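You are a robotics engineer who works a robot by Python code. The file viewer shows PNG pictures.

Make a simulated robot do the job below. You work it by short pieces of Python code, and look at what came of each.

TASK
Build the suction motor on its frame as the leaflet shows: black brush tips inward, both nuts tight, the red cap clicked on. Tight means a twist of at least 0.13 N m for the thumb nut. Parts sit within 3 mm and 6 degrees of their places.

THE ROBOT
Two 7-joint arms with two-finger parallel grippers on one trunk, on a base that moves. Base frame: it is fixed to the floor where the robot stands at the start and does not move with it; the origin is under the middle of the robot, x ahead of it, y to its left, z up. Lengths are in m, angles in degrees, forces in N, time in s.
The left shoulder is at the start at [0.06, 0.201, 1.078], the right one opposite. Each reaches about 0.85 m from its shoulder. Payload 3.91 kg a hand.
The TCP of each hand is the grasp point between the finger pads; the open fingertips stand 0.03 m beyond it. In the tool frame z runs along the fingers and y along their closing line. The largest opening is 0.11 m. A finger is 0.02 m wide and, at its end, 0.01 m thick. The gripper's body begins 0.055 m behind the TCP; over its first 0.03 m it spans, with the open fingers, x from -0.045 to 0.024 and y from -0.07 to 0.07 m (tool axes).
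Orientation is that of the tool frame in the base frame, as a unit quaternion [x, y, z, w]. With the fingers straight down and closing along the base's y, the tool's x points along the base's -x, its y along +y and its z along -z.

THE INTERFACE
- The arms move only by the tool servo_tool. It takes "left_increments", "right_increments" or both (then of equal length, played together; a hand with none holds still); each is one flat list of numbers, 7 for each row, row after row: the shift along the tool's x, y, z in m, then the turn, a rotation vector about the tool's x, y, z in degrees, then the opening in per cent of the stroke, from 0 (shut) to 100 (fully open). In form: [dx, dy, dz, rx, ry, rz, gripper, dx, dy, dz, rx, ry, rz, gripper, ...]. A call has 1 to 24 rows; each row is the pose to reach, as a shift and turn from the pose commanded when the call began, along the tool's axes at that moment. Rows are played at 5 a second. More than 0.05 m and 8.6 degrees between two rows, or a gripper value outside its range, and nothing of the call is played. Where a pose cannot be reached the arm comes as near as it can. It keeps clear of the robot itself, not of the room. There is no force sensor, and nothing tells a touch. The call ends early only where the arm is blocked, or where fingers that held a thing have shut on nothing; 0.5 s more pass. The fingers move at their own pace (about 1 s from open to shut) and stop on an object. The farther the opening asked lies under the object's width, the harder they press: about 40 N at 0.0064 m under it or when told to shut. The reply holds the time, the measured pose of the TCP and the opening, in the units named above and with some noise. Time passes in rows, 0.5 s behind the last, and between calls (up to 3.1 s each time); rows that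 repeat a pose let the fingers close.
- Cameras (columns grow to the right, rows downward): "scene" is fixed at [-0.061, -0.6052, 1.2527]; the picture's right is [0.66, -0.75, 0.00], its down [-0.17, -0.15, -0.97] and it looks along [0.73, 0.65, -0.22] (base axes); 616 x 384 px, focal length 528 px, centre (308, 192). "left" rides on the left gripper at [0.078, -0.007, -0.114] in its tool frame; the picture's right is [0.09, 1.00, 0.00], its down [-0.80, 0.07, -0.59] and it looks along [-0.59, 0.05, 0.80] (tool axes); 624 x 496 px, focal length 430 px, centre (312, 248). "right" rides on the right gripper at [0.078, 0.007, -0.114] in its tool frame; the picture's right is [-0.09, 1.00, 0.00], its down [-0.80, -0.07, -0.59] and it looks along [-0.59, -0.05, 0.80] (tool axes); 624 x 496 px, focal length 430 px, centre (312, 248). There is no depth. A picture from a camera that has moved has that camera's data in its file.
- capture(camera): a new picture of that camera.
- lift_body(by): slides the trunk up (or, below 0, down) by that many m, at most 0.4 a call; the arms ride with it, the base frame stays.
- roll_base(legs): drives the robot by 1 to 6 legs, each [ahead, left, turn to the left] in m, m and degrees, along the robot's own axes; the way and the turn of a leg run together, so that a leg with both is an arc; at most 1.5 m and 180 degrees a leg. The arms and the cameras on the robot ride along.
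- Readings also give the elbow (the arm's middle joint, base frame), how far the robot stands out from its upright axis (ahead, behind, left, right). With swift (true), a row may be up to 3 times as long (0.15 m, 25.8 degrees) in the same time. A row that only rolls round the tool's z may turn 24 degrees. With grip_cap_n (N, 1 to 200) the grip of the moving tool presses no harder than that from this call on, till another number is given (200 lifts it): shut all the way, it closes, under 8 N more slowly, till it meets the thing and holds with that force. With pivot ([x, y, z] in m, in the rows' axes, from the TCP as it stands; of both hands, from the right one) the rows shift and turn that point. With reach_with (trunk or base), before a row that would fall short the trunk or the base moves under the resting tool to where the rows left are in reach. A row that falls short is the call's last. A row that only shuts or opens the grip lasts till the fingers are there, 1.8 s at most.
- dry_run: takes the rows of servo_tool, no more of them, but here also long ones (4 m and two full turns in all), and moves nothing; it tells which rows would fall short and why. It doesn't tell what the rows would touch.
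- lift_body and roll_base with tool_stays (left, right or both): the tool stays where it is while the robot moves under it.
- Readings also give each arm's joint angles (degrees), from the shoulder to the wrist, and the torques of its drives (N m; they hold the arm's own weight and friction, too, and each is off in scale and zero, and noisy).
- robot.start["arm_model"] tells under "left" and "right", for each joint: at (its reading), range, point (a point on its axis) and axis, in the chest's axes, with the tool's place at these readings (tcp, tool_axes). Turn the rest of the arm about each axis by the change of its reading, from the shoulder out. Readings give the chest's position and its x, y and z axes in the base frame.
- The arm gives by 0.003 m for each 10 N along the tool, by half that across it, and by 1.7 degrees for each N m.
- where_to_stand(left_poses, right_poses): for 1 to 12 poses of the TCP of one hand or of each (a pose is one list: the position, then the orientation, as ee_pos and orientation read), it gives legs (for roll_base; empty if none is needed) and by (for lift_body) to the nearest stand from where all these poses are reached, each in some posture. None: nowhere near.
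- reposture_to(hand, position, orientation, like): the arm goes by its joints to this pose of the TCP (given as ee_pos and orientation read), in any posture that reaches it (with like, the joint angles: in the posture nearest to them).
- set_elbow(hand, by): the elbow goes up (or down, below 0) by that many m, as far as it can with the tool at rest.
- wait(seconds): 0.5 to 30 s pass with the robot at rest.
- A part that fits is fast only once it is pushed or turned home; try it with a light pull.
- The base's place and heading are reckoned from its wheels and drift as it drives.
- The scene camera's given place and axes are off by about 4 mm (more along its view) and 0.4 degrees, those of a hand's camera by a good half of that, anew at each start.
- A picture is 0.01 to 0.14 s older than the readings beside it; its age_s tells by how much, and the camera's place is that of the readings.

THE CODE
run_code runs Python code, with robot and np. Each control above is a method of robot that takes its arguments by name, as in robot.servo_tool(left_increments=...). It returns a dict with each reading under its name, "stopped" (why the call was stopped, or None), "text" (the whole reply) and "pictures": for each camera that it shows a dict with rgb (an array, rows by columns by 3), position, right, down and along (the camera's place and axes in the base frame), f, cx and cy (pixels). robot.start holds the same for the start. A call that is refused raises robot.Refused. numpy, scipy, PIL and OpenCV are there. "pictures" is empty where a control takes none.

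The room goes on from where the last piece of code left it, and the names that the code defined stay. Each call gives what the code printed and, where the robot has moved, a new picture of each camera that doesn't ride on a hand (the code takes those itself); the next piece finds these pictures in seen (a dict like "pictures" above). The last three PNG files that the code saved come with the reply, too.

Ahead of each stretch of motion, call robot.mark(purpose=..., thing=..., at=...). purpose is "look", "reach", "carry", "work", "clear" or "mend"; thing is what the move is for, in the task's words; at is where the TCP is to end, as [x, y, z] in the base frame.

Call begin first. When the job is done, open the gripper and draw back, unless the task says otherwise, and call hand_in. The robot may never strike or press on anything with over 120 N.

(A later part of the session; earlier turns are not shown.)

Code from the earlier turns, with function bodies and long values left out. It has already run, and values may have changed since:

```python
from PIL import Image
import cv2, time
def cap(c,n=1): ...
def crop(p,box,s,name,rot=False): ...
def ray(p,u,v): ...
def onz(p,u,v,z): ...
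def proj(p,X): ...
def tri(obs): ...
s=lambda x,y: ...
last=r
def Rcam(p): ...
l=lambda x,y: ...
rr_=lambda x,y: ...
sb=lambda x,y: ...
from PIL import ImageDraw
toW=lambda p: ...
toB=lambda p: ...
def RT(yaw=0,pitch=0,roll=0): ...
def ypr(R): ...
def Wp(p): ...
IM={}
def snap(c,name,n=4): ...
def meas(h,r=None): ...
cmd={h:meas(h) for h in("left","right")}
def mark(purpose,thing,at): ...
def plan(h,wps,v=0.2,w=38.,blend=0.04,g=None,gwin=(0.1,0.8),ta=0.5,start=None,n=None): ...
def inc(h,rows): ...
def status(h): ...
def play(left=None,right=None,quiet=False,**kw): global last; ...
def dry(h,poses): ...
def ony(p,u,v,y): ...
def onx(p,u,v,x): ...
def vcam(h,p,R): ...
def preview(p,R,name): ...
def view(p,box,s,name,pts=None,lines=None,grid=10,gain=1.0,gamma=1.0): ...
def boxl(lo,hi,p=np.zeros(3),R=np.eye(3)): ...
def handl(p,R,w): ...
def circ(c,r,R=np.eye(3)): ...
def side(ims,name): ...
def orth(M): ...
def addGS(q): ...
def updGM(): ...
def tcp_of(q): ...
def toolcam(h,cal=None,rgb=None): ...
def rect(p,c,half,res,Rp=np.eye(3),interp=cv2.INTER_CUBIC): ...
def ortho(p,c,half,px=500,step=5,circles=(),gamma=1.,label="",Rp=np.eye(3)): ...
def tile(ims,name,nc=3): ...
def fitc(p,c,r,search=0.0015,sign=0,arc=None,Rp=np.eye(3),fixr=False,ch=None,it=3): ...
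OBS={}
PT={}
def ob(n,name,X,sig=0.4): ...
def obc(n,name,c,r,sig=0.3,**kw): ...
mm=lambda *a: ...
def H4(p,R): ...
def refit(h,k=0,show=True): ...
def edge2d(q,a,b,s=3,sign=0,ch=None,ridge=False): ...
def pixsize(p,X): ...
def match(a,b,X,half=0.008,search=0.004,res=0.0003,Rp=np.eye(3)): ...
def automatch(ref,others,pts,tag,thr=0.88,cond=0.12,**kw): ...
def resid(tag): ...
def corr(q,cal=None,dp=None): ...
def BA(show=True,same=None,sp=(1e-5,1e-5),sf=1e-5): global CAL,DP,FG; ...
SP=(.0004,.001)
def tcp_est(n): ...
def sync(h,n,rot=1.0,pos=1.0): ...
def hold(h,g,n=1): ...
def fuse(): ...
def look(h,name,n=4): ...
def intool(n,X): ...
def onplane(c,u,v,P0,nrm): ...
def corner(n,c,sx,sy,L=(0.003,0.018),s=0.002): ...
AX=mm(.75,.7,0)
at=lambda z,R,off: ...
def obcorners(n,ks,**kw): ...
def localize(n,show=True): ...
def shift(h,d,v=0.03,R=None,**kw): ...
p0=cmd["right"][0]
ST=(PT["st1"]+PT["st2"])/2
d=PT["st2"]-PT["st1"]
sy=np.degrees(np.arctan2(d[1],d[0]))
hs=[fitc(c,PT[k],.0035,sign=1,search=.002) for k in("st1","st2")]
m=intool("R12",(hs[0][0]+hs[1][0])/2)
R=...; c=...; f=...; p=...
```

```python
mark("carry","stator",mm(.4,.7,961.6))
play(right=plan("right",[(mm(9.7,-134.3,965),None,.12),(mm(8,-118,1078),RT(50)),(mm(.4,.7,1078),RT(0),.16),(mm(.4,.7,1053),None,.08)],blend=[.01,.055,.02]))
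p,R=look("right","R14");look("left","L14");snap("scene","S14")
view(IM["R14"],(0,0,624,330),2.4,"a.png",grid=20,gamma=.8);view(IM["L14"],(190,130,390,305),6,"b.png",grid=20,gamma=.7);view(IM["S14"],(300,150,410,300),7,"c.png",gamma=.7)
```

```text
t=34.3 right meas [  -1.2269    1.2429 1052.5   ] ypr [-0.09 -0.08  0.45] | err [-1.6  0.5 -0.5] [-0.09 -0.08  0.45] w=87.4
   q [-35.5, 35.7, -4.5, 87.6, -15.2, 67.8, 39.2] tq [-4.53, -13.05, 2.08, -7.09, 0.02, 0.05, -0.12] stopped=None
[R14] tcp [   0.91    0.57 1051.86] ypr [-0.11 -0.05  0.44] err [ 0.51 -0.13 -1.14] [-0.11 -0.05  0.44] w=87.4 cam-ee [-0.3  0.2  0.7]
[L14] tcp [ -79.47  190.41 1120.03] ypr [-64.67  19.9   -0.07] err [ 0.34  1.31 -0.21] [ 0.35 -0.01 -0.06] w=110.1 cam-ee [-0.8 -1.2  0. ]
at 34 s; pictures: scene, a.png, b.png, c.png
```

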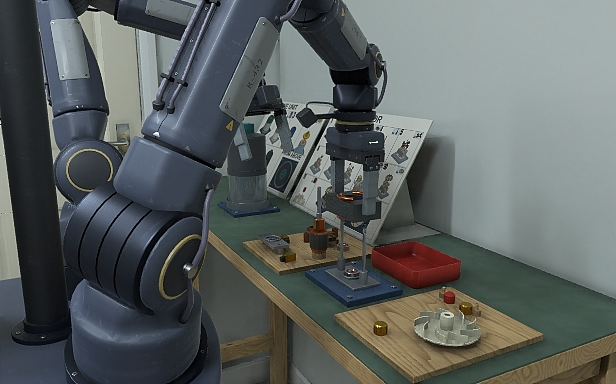

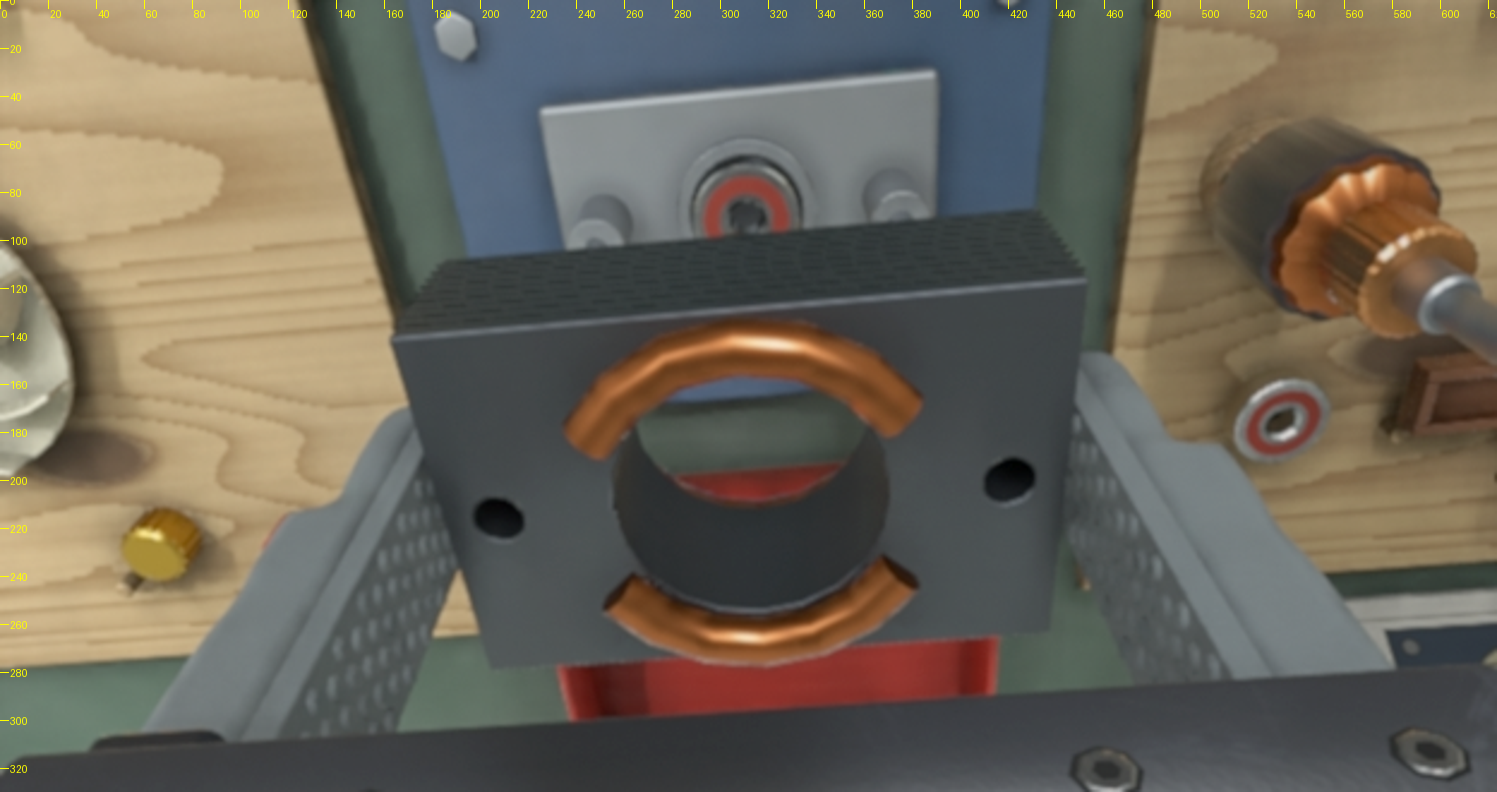

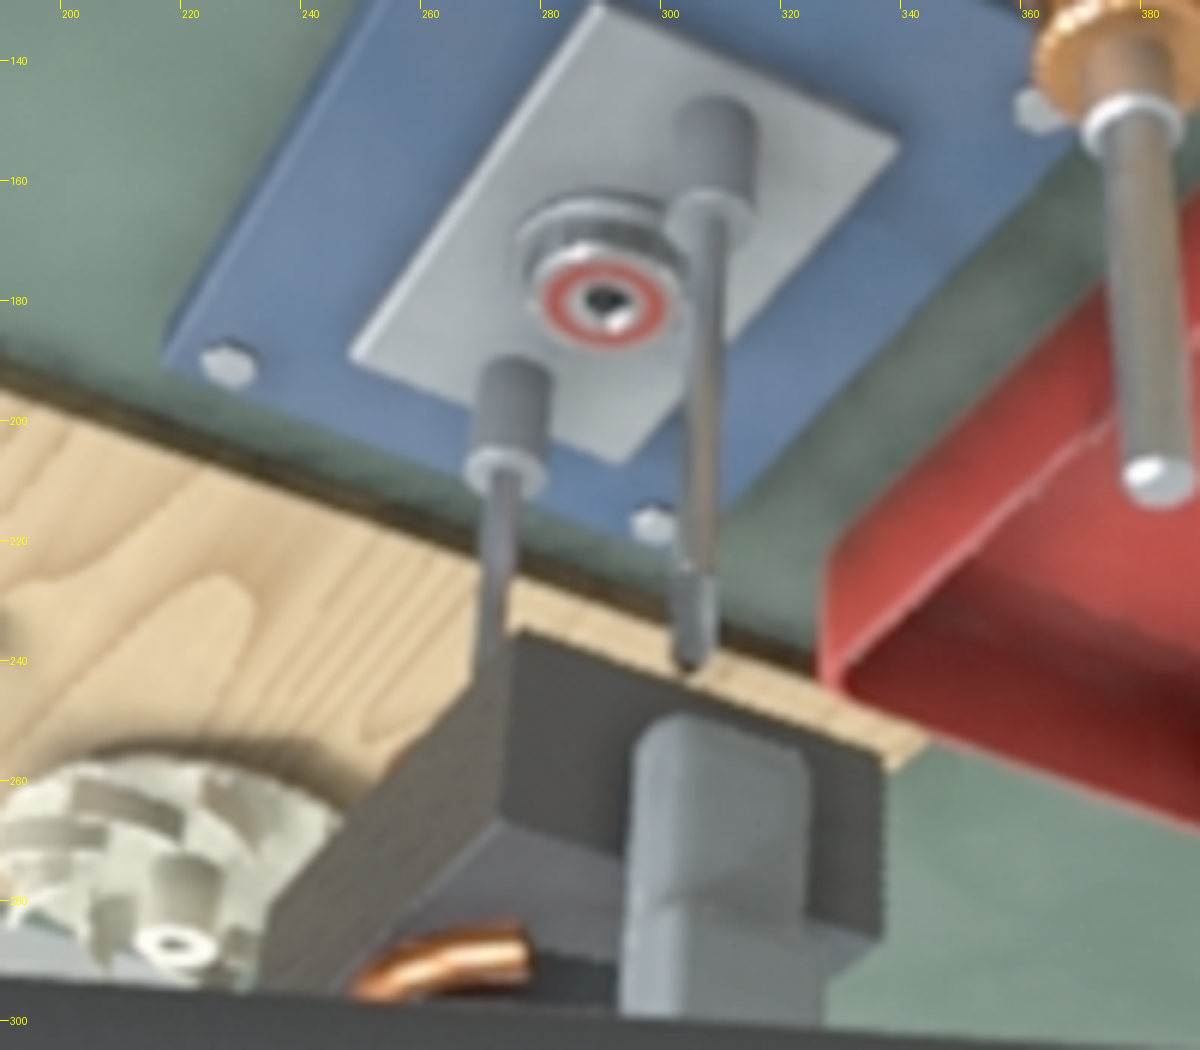

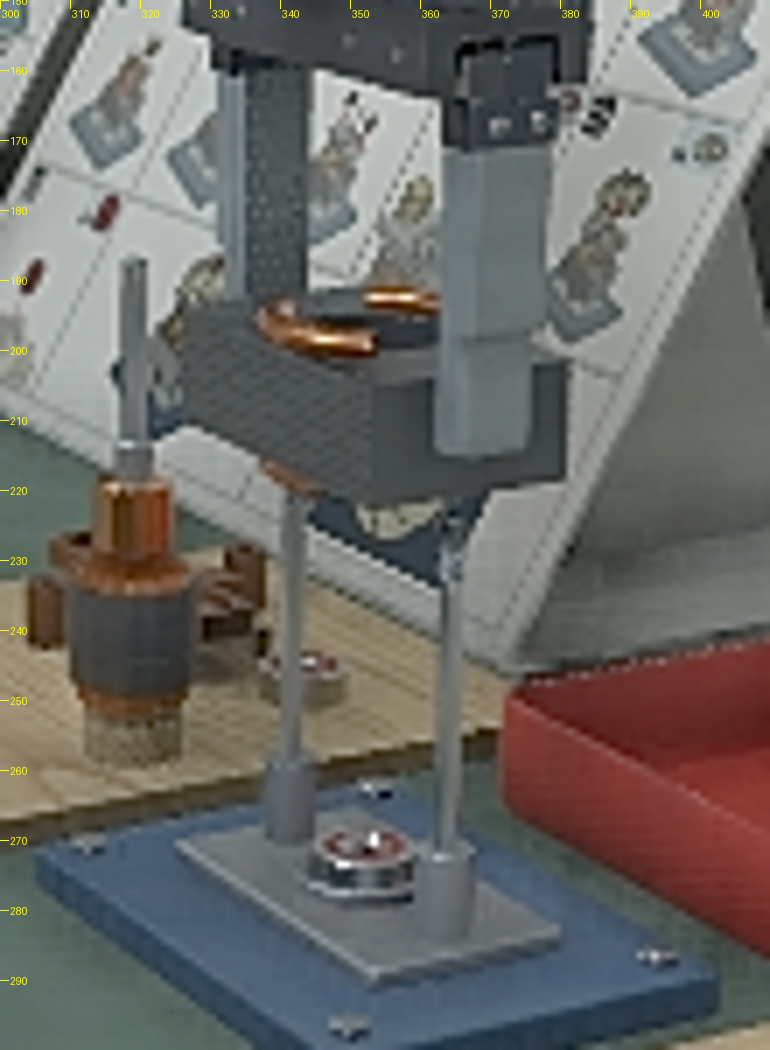

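```python
for n in("R7","R8","R10"):OBS.pop((n,"p1"),None)
obcorners("R14","12");obc("R14","b1",PT["b1"],.0046,sign=-1,search=.002,sig=.4)
obc("R14","brgL",PT["brgL"],.0102,sign=1,ch=[-1,1,1]);obc("R14","brg1",PT["brg1"],.0102,sign=1,ch=[-1,1,1],arc=[(75,285)])
obc("R10","brg1",PT["brg1"],.0102,sign=1,ch=[-1,1,1]);obc("L14","brg1",PT["brg1"],.0102,sign=1,ch=[-1,1,1]);obc("L14","brgL",PT["brgL"],.0102,sign=1,ch=[-1,1,1])
for k in("b1","b2"):obc("L14",k,PT[k],.0046,sign=-1,search=.002,sig=.4)
obcorners("L14","124")
t=time.time();BA(1,sp=SP);print(time.time()-t)
p,R=tcp_est("R14");print(p*1000,ypr(R))
c=corr("R14")
for s in(1,-1):
    f=fitc(c,p+R@mm(-.35,36*s,12.4),.0035,sign=1,search=.002,Rp=R);print(f,intool("R14",f[0])*1000,"bottom",(f[0]+R@mm(0,0,30))*1000)
B=boxl(mm(-27.35,-44,12.4),mm(26.65,44,42.4),p,R)
rods=[[mm(.75,.7+36*s,919),mm(.75,.7+36*s,1002)] for s in(1,-1)]
view(corr("L14"),(190,180,390,305),7,"a.png",lines=B+rods,gamma=.7);view(c,(140,70,480,290),4,"b.png",lines=B+rods,gamma=.7)
```

```text
R14 p1 [0.9 0.4 0. ]
R14 p2 [1.1 0.6 0. ]
R14 b1 [-42.51 -62.69 894.55] r=4.58 e=0.08 ok=1.00
R14 brgL [ 73.7  148.72 899.53] r=10.05 e=0.03 ok=0.99
R14 brg1 [  1.6    1.09 907.  ] r=10.28 e=0.05 ok=1.00
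R10 brg1 [  0.77   0.82 907.  ] r=10.26 e=0.03 ok=1.00
L14 brg1 [  1.6   -1.26 907.  ] r=10.26 e=0.11 ok=0.97
L14 brgL [ 73.59 147.36 899.53] r=10.08 e=0.05 ok=0.96
L14 b1 [-42.95 -64.45 894.55] r=4.78 e=0.17 ok=1.00
L14 b2 [-42.98  63.61 894.56] r=4.55 e=0.08 ok=1.00
L14 p1 [ 0.2 -1.3  0. ]
L14 p2 [ 0.5 -0.8  0. ]
L14 p4 [ 0.4 -0.9  0. ]
cost 77.8 FG [ 9.65 29.73  1.55  2.04  0.37 -0.13]
left [ 1.1  -0.4  -3.04  0.99  3.13 -1.14] +- [0.31 0.42 0.54 0.95 0.99 0.91]
right [-0.95  1.36  2.88  0.99  3.54 -2.32] +- [0.32 0.45 0.5  1.3  1.24 0.9 ]
scene [-2.63  5.85 -3.54  1.96  2.61 -0.22] +- [2.58 2.81 1.89 2.87 2.54 2.97]
pre [-0.34 -3.21 -4.09] +- [0.61 0.59 1.4 ]
f [ 0. -0.  0.] +- [0.01 0.01 0.01]
b1       [-42.69 -63.28 894.47] [0.26 0.22 0.61]
b2       [-42.53  64.67 894.49] [0.25 0.21 0.6 ]
b3       [ 45.32 -63.41 894.48] [0.28 0.25 0.61]
b4       [ 45.56  64.73 894.48] [0.32 0.27 0.61]
ring     [  1.32   0.37 901.27] [0.32 0.32 0.78]
brgL     [ 73.69 148.33 899.65] [0.32 0.27 0.63]
brgR     [  97.2  -238.3   899.67] [0.36 0.36 0.64]
st1      [ -25.59 -137.09  925.34] [0.28 0.25 0.61]
st2      [  46.24 -131.78  925.35] [0.29 0.26 0.61]
imp      [  11.2  -229.22  921.41] [0.34 0.33 0.65]
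bk1      [-53.47 184.61 909.69] [0.41 0.35 0.94]
bk2      [-53.62 256.61 909.68] [0.45 0.46 0.95]
ca2      [102.15 229.83 908.4 ] [0.75 0.39 1.12]
spR      [  1.34 -35.3  919.16] [0.27 0.22 0.71]
spL      [  1.41  37.48 919.19] [0.29 0.31 0.66]
p1       [-26.33 -46.93 896.9 ] [0.26 0.22 0.67]
p3       [ 29.44 -47.17 896.3 ] [0.36 0.24 0.87]
p2       [-26.48  48.4  896.91] [0.25 0.21 0.61]
p4       [ 29.28  48.48 896.86] [0.27 0.23 0.62]
rtL      [   0.66   37.06 1002.02] [0.53 0.6  0.9 ]
rtR      [   1.5   -34.19 1001.2 ] [0.31 0.33 0.69]
hb       [ -0.62   1.67 937.85] [0.27 0.25 0.63]
brg1     [  1.33   0.64 907.79] [0.26 0.2  0.65]
3.8758366107940674
[   0.8962    0.3441 1052.0197] [-0.1318 -0.0473  0.4271]
(array([0.0009, 0.0364, 1.0399]), np.float64(0.003474627495627302), np.float64(0.08096350588397955), np.float64(1.0)) [ 0.099 35.943 12.4  ] bottom [   0.8458   36.6024 1009.8889]
(array([ 0.0009, -0.0358,  1.0393]), np.float64(0.0034642067512144527), np.float64(0.08248524122862148), np.float64(1.0)) [ -0.1336 -36.2712  12.4   ] bottom [   0.9119  -35.6102 1009.3504]
at 34 s; pictures: a.png, b.png
```

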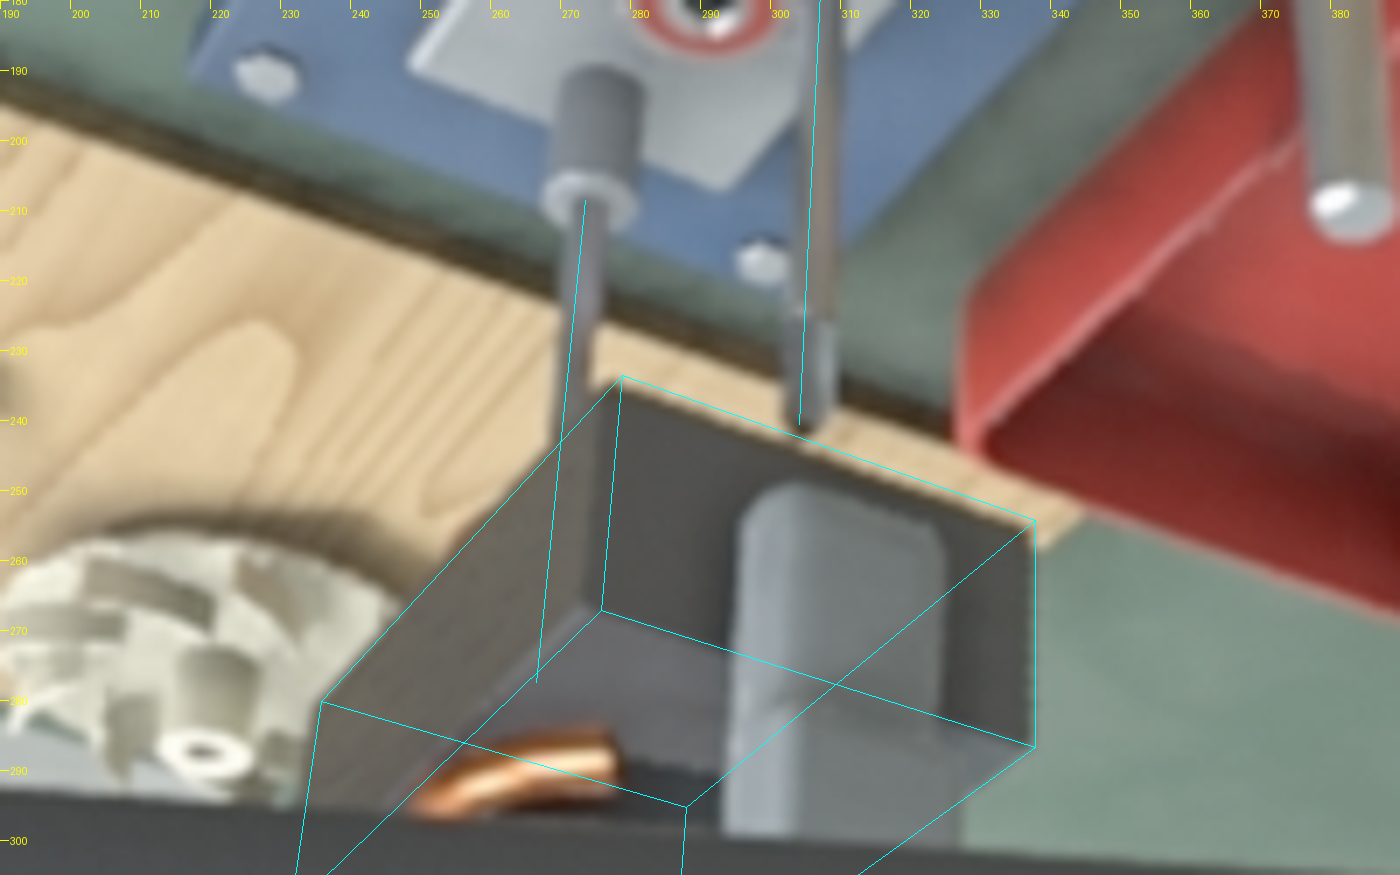

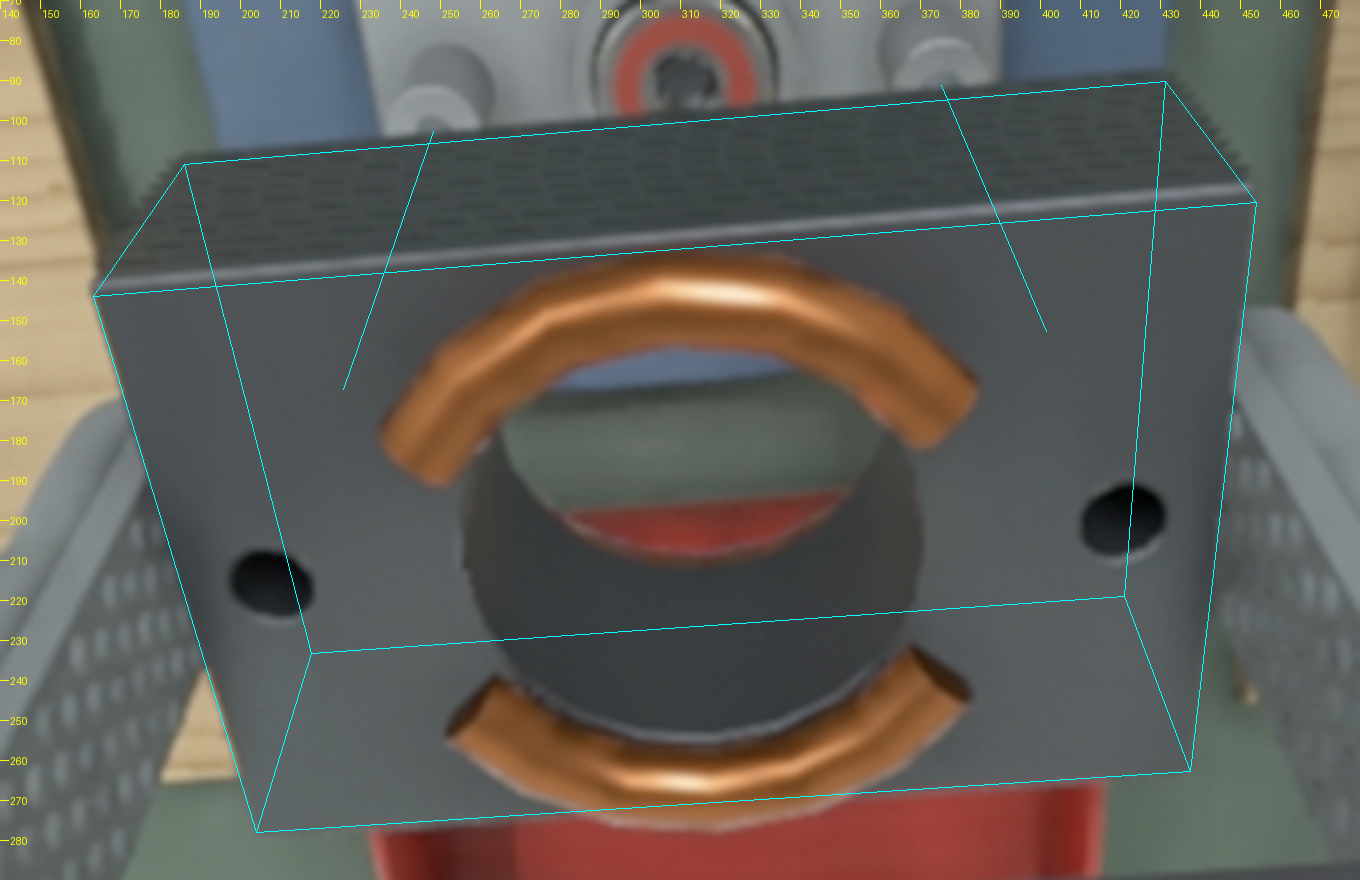

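```python
AX=np.mean([PT[k] for k in("b1","b2","b3","b4")],0)*[1,1,0];print(AX)
sync("right","R14")
play(right=plan("right",[(AX+mm(0,0,1048),RT(-.05)),(AX+mm(0,0,1032),None)],v=.02,blend=.002,ta=.3))
p,R=look("right","R15")
tq=last["right_joint torques"]
if p[2]<1.0335 and tq[1]<-11:
    play(right=plan("right",[(AX+mm(0,0,968),None),(AX+mm(0,0,961),None,.02)],v=.05,ta=.4))
    p,R=look("right","R16")
look("left","L16");snap("scene","S16")
view(IM["R16" if "R16" in IM else "R15"],(0,0,624,330),2,"a.png",grid=20,gamma=.8)
tile([view(IM["L16"],(210,130,370,305),5,None,grid=20,gamma=.7),view(IM["S16"],(310,190,410,310),7,None,gamma=.7)],"b.png",2)
```

```text
[0.0014 0.0007 0.    ]
t=36.1 right meas [  -1.4919    2.2123 1033.3   ] ypr [-0.2   0.18 -0.32] | err [-2.9  1.5  1.3] [-0.15  0.18 -0.32] w=87.4
   q [-35.3, 37.5, -4.9, 88.9, -16.0, 65.2, 39.8] tq [-4.96, -12.99, 2.11, -6.88, 0.04, -0.08, -0.05] stopped=None
[R15] tcp [   1.61    1.19 1031.61] ypr [-0.2   0.09 -0.37] err [ 0.2   0.51 -0.39] [-0.15  0.09 -0.37] w=87.4 cam-ee [ 1.5 -0.4 -1.2]
t=38.7 right meas [  1.0486   0.6168 961.3   ] ypr [-0.2   0.18 -0.32] | err [-0.4 -0.1  0.3] [-0.15  0.18 -0.32] w=87.4
   q [-33.3, 43.4, -5.9, 93.8, -17.1, 54.0, 40.5] tq [-4.47, -13.18, 2.0, -5.39, 0.0, -0.1, -0.1] stopped=None
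[R16] tcp [  3.    -0.02 961.05] ypr [-0.16  0.14 -0.31] err [ 1.58 -0.7   0.05] [-0.11  0.14 -0.31] w=87.4 cam-ee [-0.8  0.3  1.5]
[L16] tcp [ -79.61  190.36 1120.14] ypr [-64.67  19.9   -0.07] err [ 0.19  1.26 -0.1 ] [ 0.35 -0.01 -0.06] w=110.1 cam-ee [-0.7 -1.1  0. ]
at 39 s; pictures: scene, a.png, b.png
```

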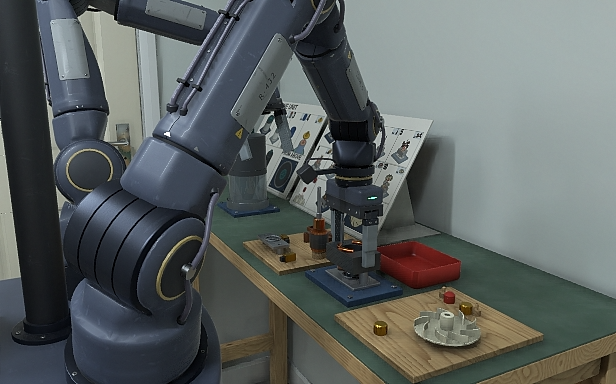

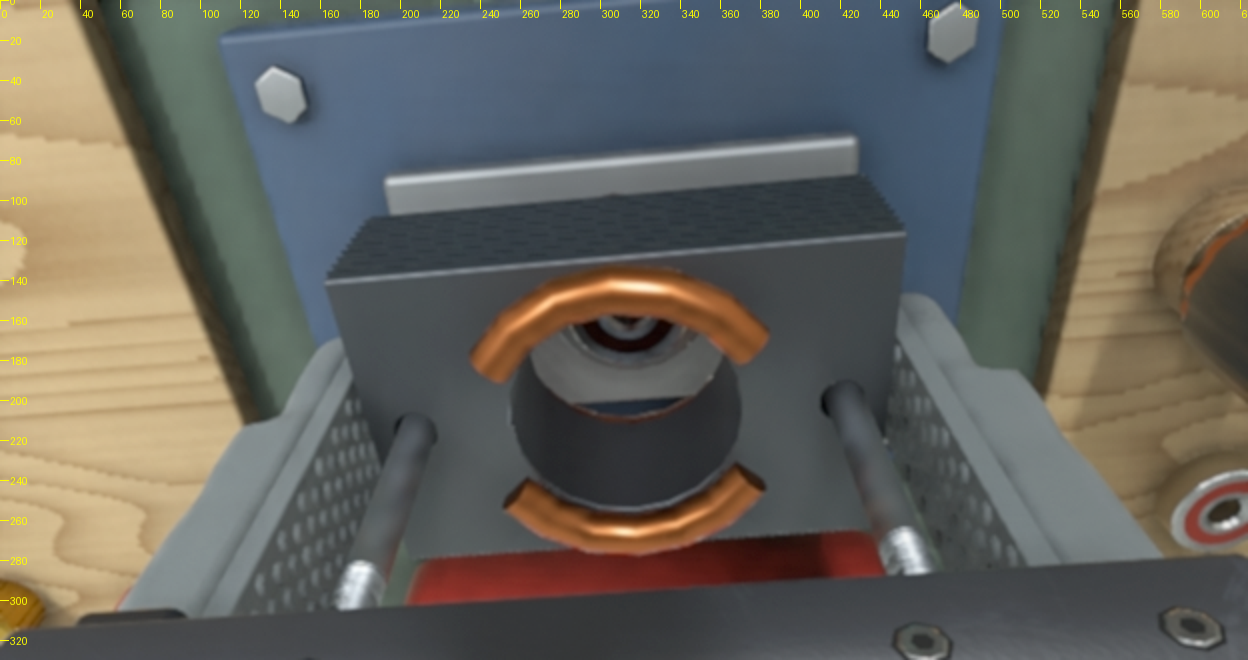

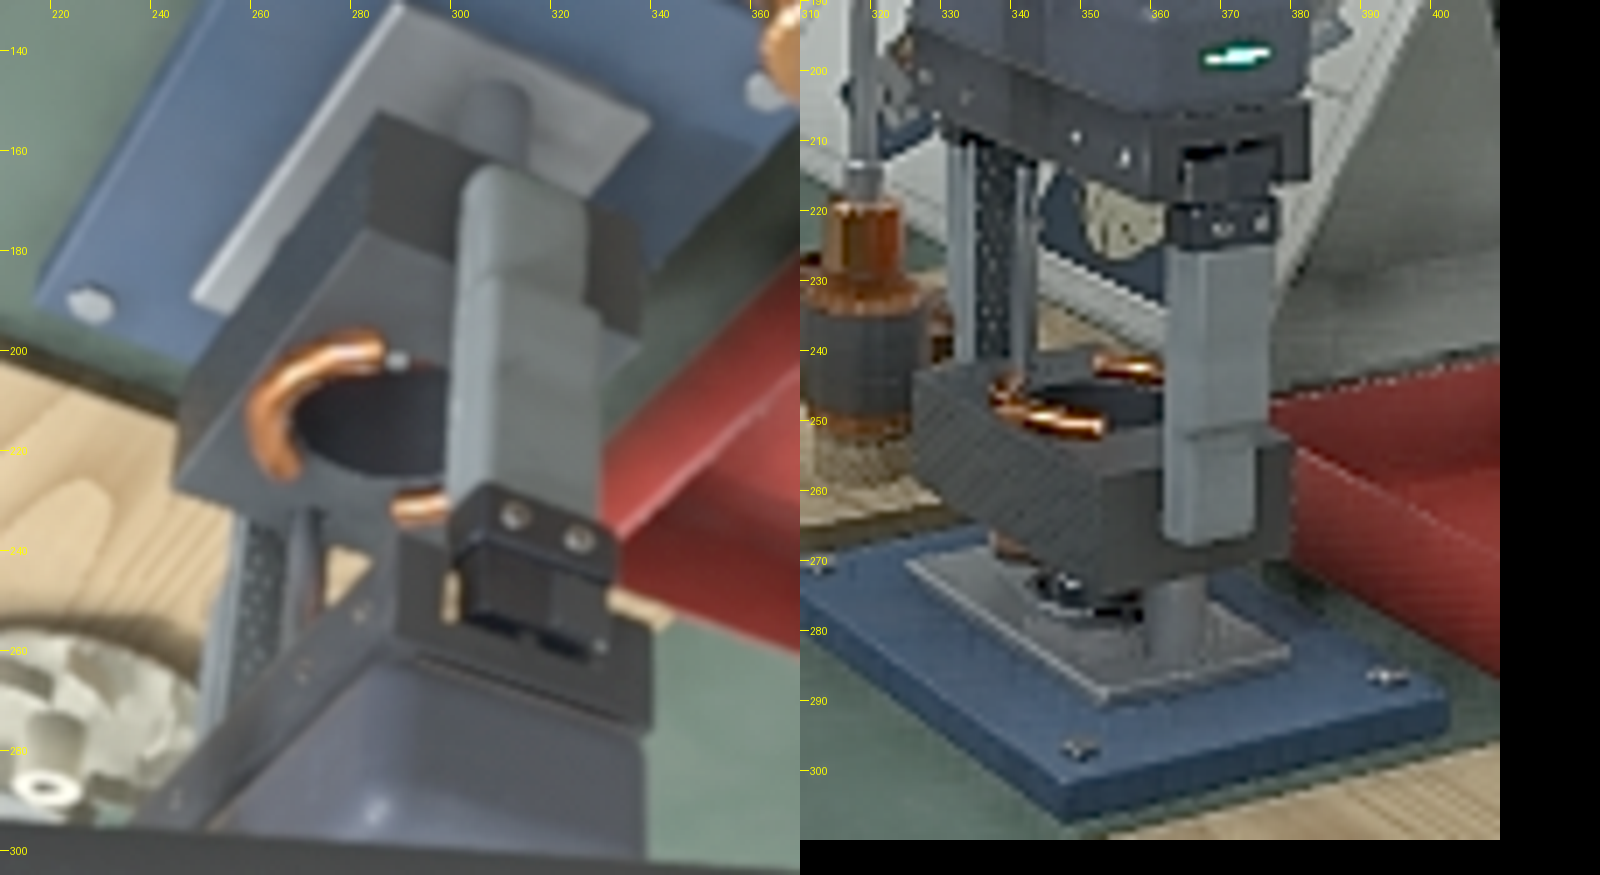

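```python
obcorners("R16","12",L=(.002,.006));
for k in("b1",):obc("R16",k,PT[k],.0046,sign=-1,search=.0025,sig=.4)
obc("R16","b2",PT["b2"],.0046,sign=-1,search=.0025,sig=.6)
p,R=localize("R16");print("stator top",(p+R@mm(0,0,12.4))*1000)
a=tri([(corr("L3"),384.3,209.7),(corr("L1"),698/2.4,438/2.4),(corr("S1"),319.1,187.3)]);print("shaft top",a)
RO=a[0]
obc("L3","com",onz(corr("L3"),379,139.5,.972),.0105,sign=-1,arc=[(0,250)],ch=[1,0,0]);
S=corr("S1")
for nm,v in dict(collar=213.2,comtop=218.8,combot=229,coretop=233,corebot=248,windbot=251.5,tray=257).items():print(nm,ony(S,319,v,RO[1])*1000)
Rv=lambda c,X:(lambda d:np.stack([[0,0,-1],np.cross(d,[0,0,1]),-d],1))(((X-c["position"])*[1,1,0])/np.linalg.norm((X-c["position"])[:2]))
def elev(n,X,half,px=500,step=10,gamma=.7):
    c=corr(n);X=np.array(X);hx,hy=half;res=2*hy/px;a=rect(c,X,half,res,Rv(c,X));a=(255*(a/255.)**gamma).astype(np.uint8)
    im=Image.fromarray(a);d=ImageDraw.Draw(im);H,W=a.shape[:2]
    for z in np.arange(np.ceil((X[2]-hx)*1000/step)*step,(X[2]+hx)*1000,step):
        v=(X[2]-z/1000)/res+(H-1)/2;d.text((2,v-5),f"{z:.0f}",fill=(255,255,0))
        for y in np.arange(-np.floor(hy*1000/step)*step,hy*1000,step):
            u=y/1000/res+(W-1)/2;d.rectangle([u-1,v-1,u+1,v+1],fill=(255,0,255) if y==0 else (0,255,0))
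    d.text((30,H-14),n,fill=(255,255,255));return im
X=np.r_[RO[:2],.96]
tile([elev(n,X,(.08,.03),370) for n in("S1","L3","L1","R14")],"a.png",4)
tile([view(IM["S3"],(296,218,352,256),13,None,gamma=.7),view(IM["L3"],(455,0,600,90),5,None,gamma=.8),view(IM["L1"],(325,140,420,220),7,None,gamma=.8),view(IM["S3"],(250,225,305,268),13,None,gamma=.7)],"b.png",2)
```

```text
R16 p1 [ 1.1 -0.1  0. ]
R16 p2 [ 1.4 -0.8  0. ]
R16 b1 [-41.66 -63.3  894.47] r=4.53 e=0.13 ok=1.00
R16 b2 [-41.48  64.01 894.49] r=4.52 e=0.11 ok=1.00
<R16> tcp [  1.76   0.38 961.74] ypr [-0.14  0.11 -0.31] dp [ 0.26 -0.54 -1.31  0.46  0.24 -0.24] res [-0.3 -0.4  1.1 -1.7 -0.4  0.7  0.1  0.6]
stator top [  1.7809   0.3137 949.3388]
shaft top (array([0.0061, 0.1301, 1.0314]), [array([-0.6, -0.4]), array([0. , 0.6]), array([-0., -0.])])
L3 com [  4.52 132.81 972.  ] r=11.01 e=0.10 ok=0.93
collar [  6.2389 130.0798 980.0265]
comtop [  6.3089 130.0798 968.7584]
combot [  6.4373 130.0798 948.0896]
coretop [  6.488  130.0798 939.9328]
corebot [  6.6797 130.0798 909.0828]
windbot [  6.7248 130.0798 901.8244]
tray [  6.796  130.0798 890.372 ]
at 39 s; pictures: a.png, b.png
```

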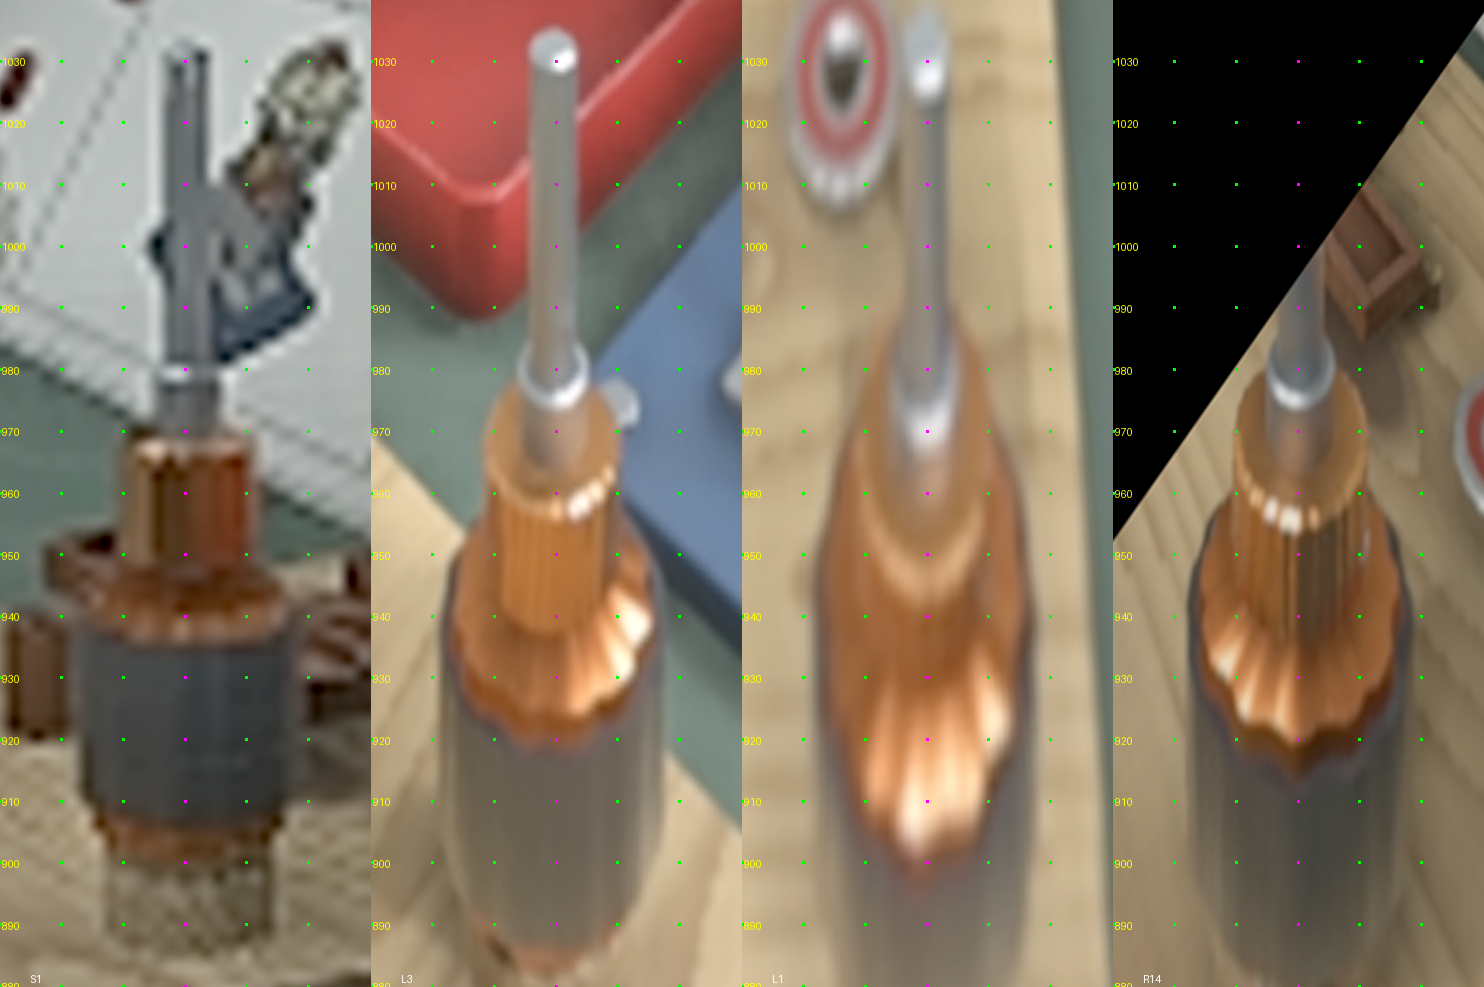

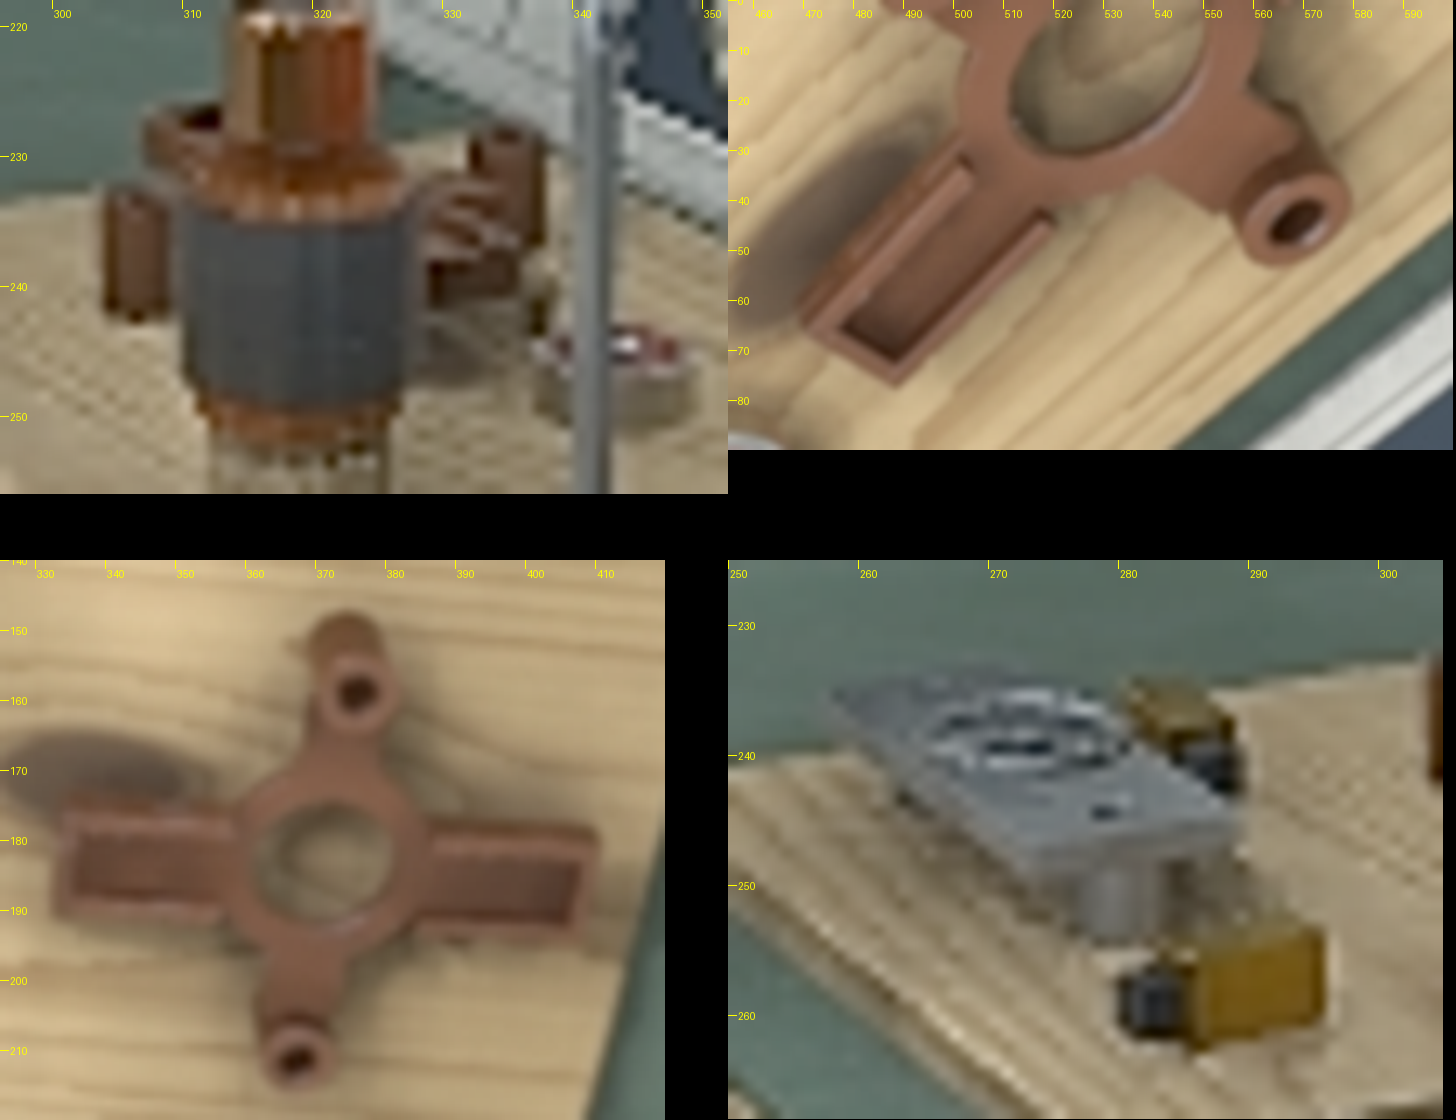

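```python
RO=mm(6.4,130.1,1031.4)
sync("left","L14");sync("right","R16",rot=.5,pos=0)
mark("clear","stator",mm(-80,-190,1120))
rr=hold("right",.11,3)+plan("right",[(AX+mm(0,0,1062),None,.14),(mm(-80,-190,1120),RT(65,20))],blend=.025,g=.11,gwin=(0,1))
play(right=rr)
mark("reach","rotor",mm(6.4,130.1,1025))
play(left=plan("left",[(mm(6.4,130.1,1095),RT(-8,2)),(mm(6.4,130.1,1070),RT(0),.08)],g=.032,blend=.02))
p,R=look("left","L17");look("right","R17");snap("scene","S17")
view(IM["L17"],(0,0,624,330),2.4,"a.png",grid=20,gamma=.8);view(IM["R17"],(0,0,624,330),2.4,"b.png",grid=20,gamma=.8)
```

```text
t=43.2 right meas [ -82.209  -190.7292 1121.1   ] ypr [64.99 19.69 -0.13] | err [-2.2 -0.7  1.1] [-0.01 -0.31 -0.13] w=109.6
   q [-10.7, -3.2, -4.5, 110.9, -3.6, 64.3, -58.7] tq [-1.94, -4.27, 2.21, -5.44, 0.44, -0.21, -0.13] stopped=None
t=46.0 left meas [   4.12    129.9047 1071.7   ] ypr [-0.09  0.09  0.13] | err [-2.3 -0.2  1.7] [-0.09  0.09  0.13] w=32.0
   q [-21.6, 24.9, -2.6, 93.0, -19.1, 69.9, 26.5] tq [-3.5, -10.89, 1.85, -6.43, -0.05, 0.07, -0.02] stopped=None
[L17] tcp [   4.25  127.98 1071.14] ypr [-0.08  0.07  0.12] err [-2.15 -2.12  1.14] [-0.08  0.07  0.12] w=32.0 cam-ee [-1.   0.3 -1.3]
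[R17] tcp [ -79.8  -190.92 1120.68] ypr [65.01 19.64  0.06] err [ 0.2  -0.92  0.68] [ 0.01 -0.36  0.06] w=109.6 cam-ee [-0.  -1.5  0.9]
at 46 s; pictures: scene, a.png, b.png
```

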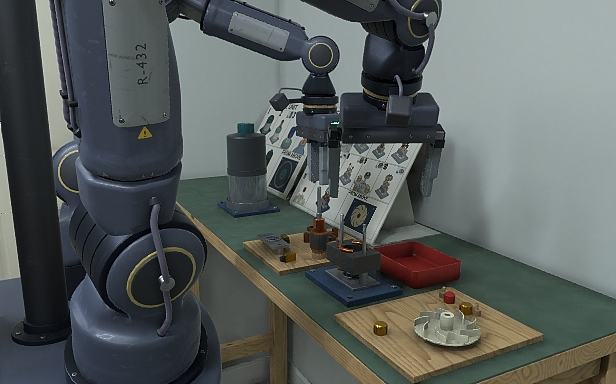

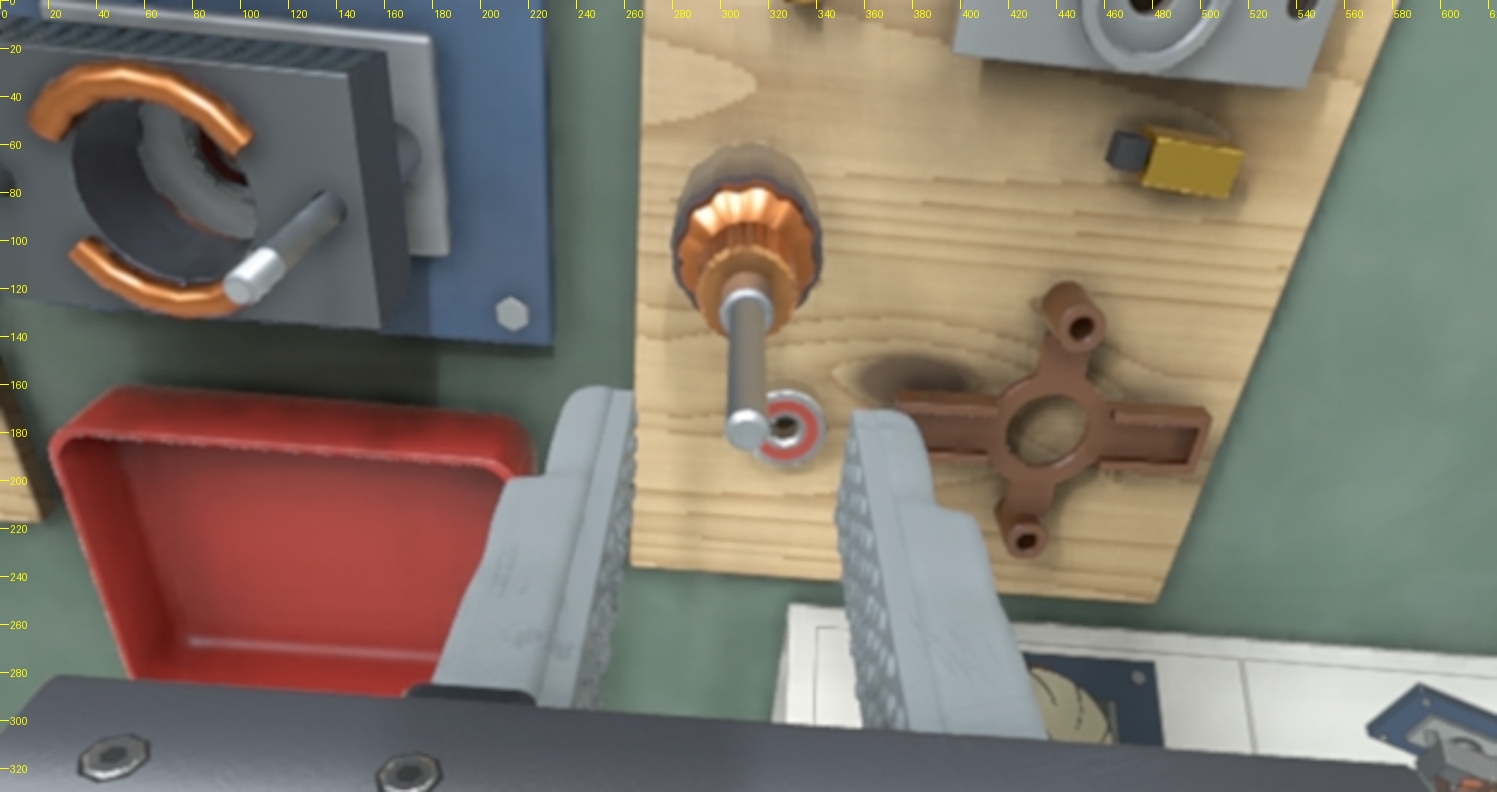

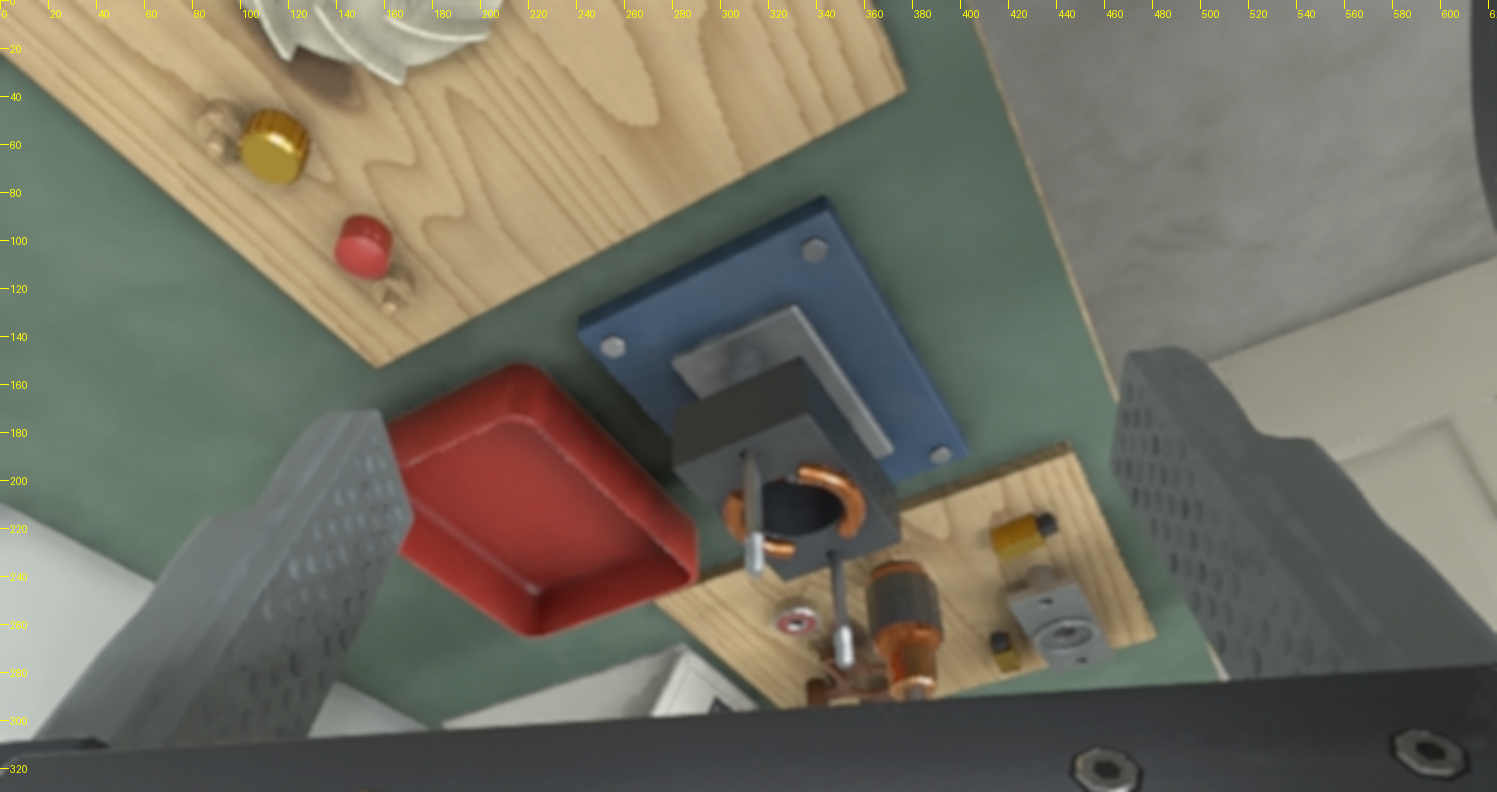

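```python
def bolts(n,ks,s=.0025):
    for k in ks:obc(n,"b"+k,PT["b"+k],.0046,sign=-1,search=s,sig=.4)
bolts("L17","4");obc("L17","brgL",PT["brgL"],.0102,sign=1,ch=[-1,1,1],arc=[(-30,200)],search=.0025);obcorners("L17","2",L=(.002,.006),s=.003)
p,R=localize("L17")
bolts("R17","123");obc("R17","brgL",PT["brgL"],.0102,sign=1,ch=[-1,1,1],search=.003,sig=.5);localize("R17")
c=corr("L17")
f=fitc(c,onz(c,747/2.4,429/2.4,1.031),.004,sign=0,search=.001,arc=[(-100,100)]);print(f)
u,v=proj(c,f[0]);a=tri([(corr("L3"),384.3,209.7),(c,u,v),(corr("S1"),319.1,187.3)]);print("shaft top",a)
for k,(u,v) in dict(ca1=(1081,326),ca2=(1025,540)).items(): obc("L17",k,onz(c,u/2.4,v/2.4,.909),.0033,sign=1)
def tript(k):
    X,e=tri([(corr(n),o[0],o[1]) for (n,m),o in OBS.items() if m==k]);PT[k]=X;print(k,(X*1000).round(2),e);return X
tript("ca1");tript("ca2")
X=np.r_[a[0][:2],.96]
tile([elev(n,X,(.08,.03),370) for n in("S17","L3","L17","R17")],"a.png",4)
```

```text
L17 b4 [ 43.38  64.03 894.48] r=4.64 e=0.10 ok=1.00
L17 brgL [ 71.68 147.68 899.65] r=10.09 e=0.04 ok=1.00
L17 p2 [-1.6 -0.6  0. ]
<L17> tcp [   5.68  128.56 1071.76] ypr [-0.07  0.13  0.15] dp [ 0.4   1.4   0.38 -1.08  0.39  0.05] res [ 0.6  1.1 -0.4  0.2  0.3 -0.2]
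R17 b1 [-43.22 -64.59 894.47] r=4.57 e=0.14 ok=1.00
R17 b2 [-42.9   62.95 894.49] r=4.46 e=0.11 ok=1.00
R17 b3 [ 44.88 -64.6  894.48] r=4.62 e=0.14 ok=1.00
R17 brgL [ 73.4  146.74 899.65] r=10.74 e=0.39 ok=1.00
<R17> tcp [ -79.66 -190.38 1121.16] ypr [65.01 19.69  0.07] dp [ 0.13  0.6   0.19 -0.72  0.26  0.05] res [-0.3  0.6  0.1  0.3  0.2 -0.   0.3 -0.3]
(array([0.0065, 0.1302, 1.031 ]), np.float64(0.003878878264750589), np.float64(0.07281979798627776), np.float64(0.9552238805970149))
shaft top (array([0.0063, 0.1302, 1.0315]), [array([-0.2, -0.3]), array([-0. ,  0.1]), array([ 0.1, -0.1])])
L17 ca1 [ 29.51 227.58 909.  ] r=3.38 e=0.06 ok=1.00
L17 ca2 [101.89 230.06 909.  ] r=3.14 e=0.08 ok=1.00
ca1 [ 28.79 226.8  911.21] [array([-0. , -0.1]), array([0. , 0.2])]
ca2 [101.83 229.9  908.89] [array([ 0.1, -0.1]), array([0.3, 0.2]), array([-0.2, -0.2])]
at 46 s; pictures: a.png
```

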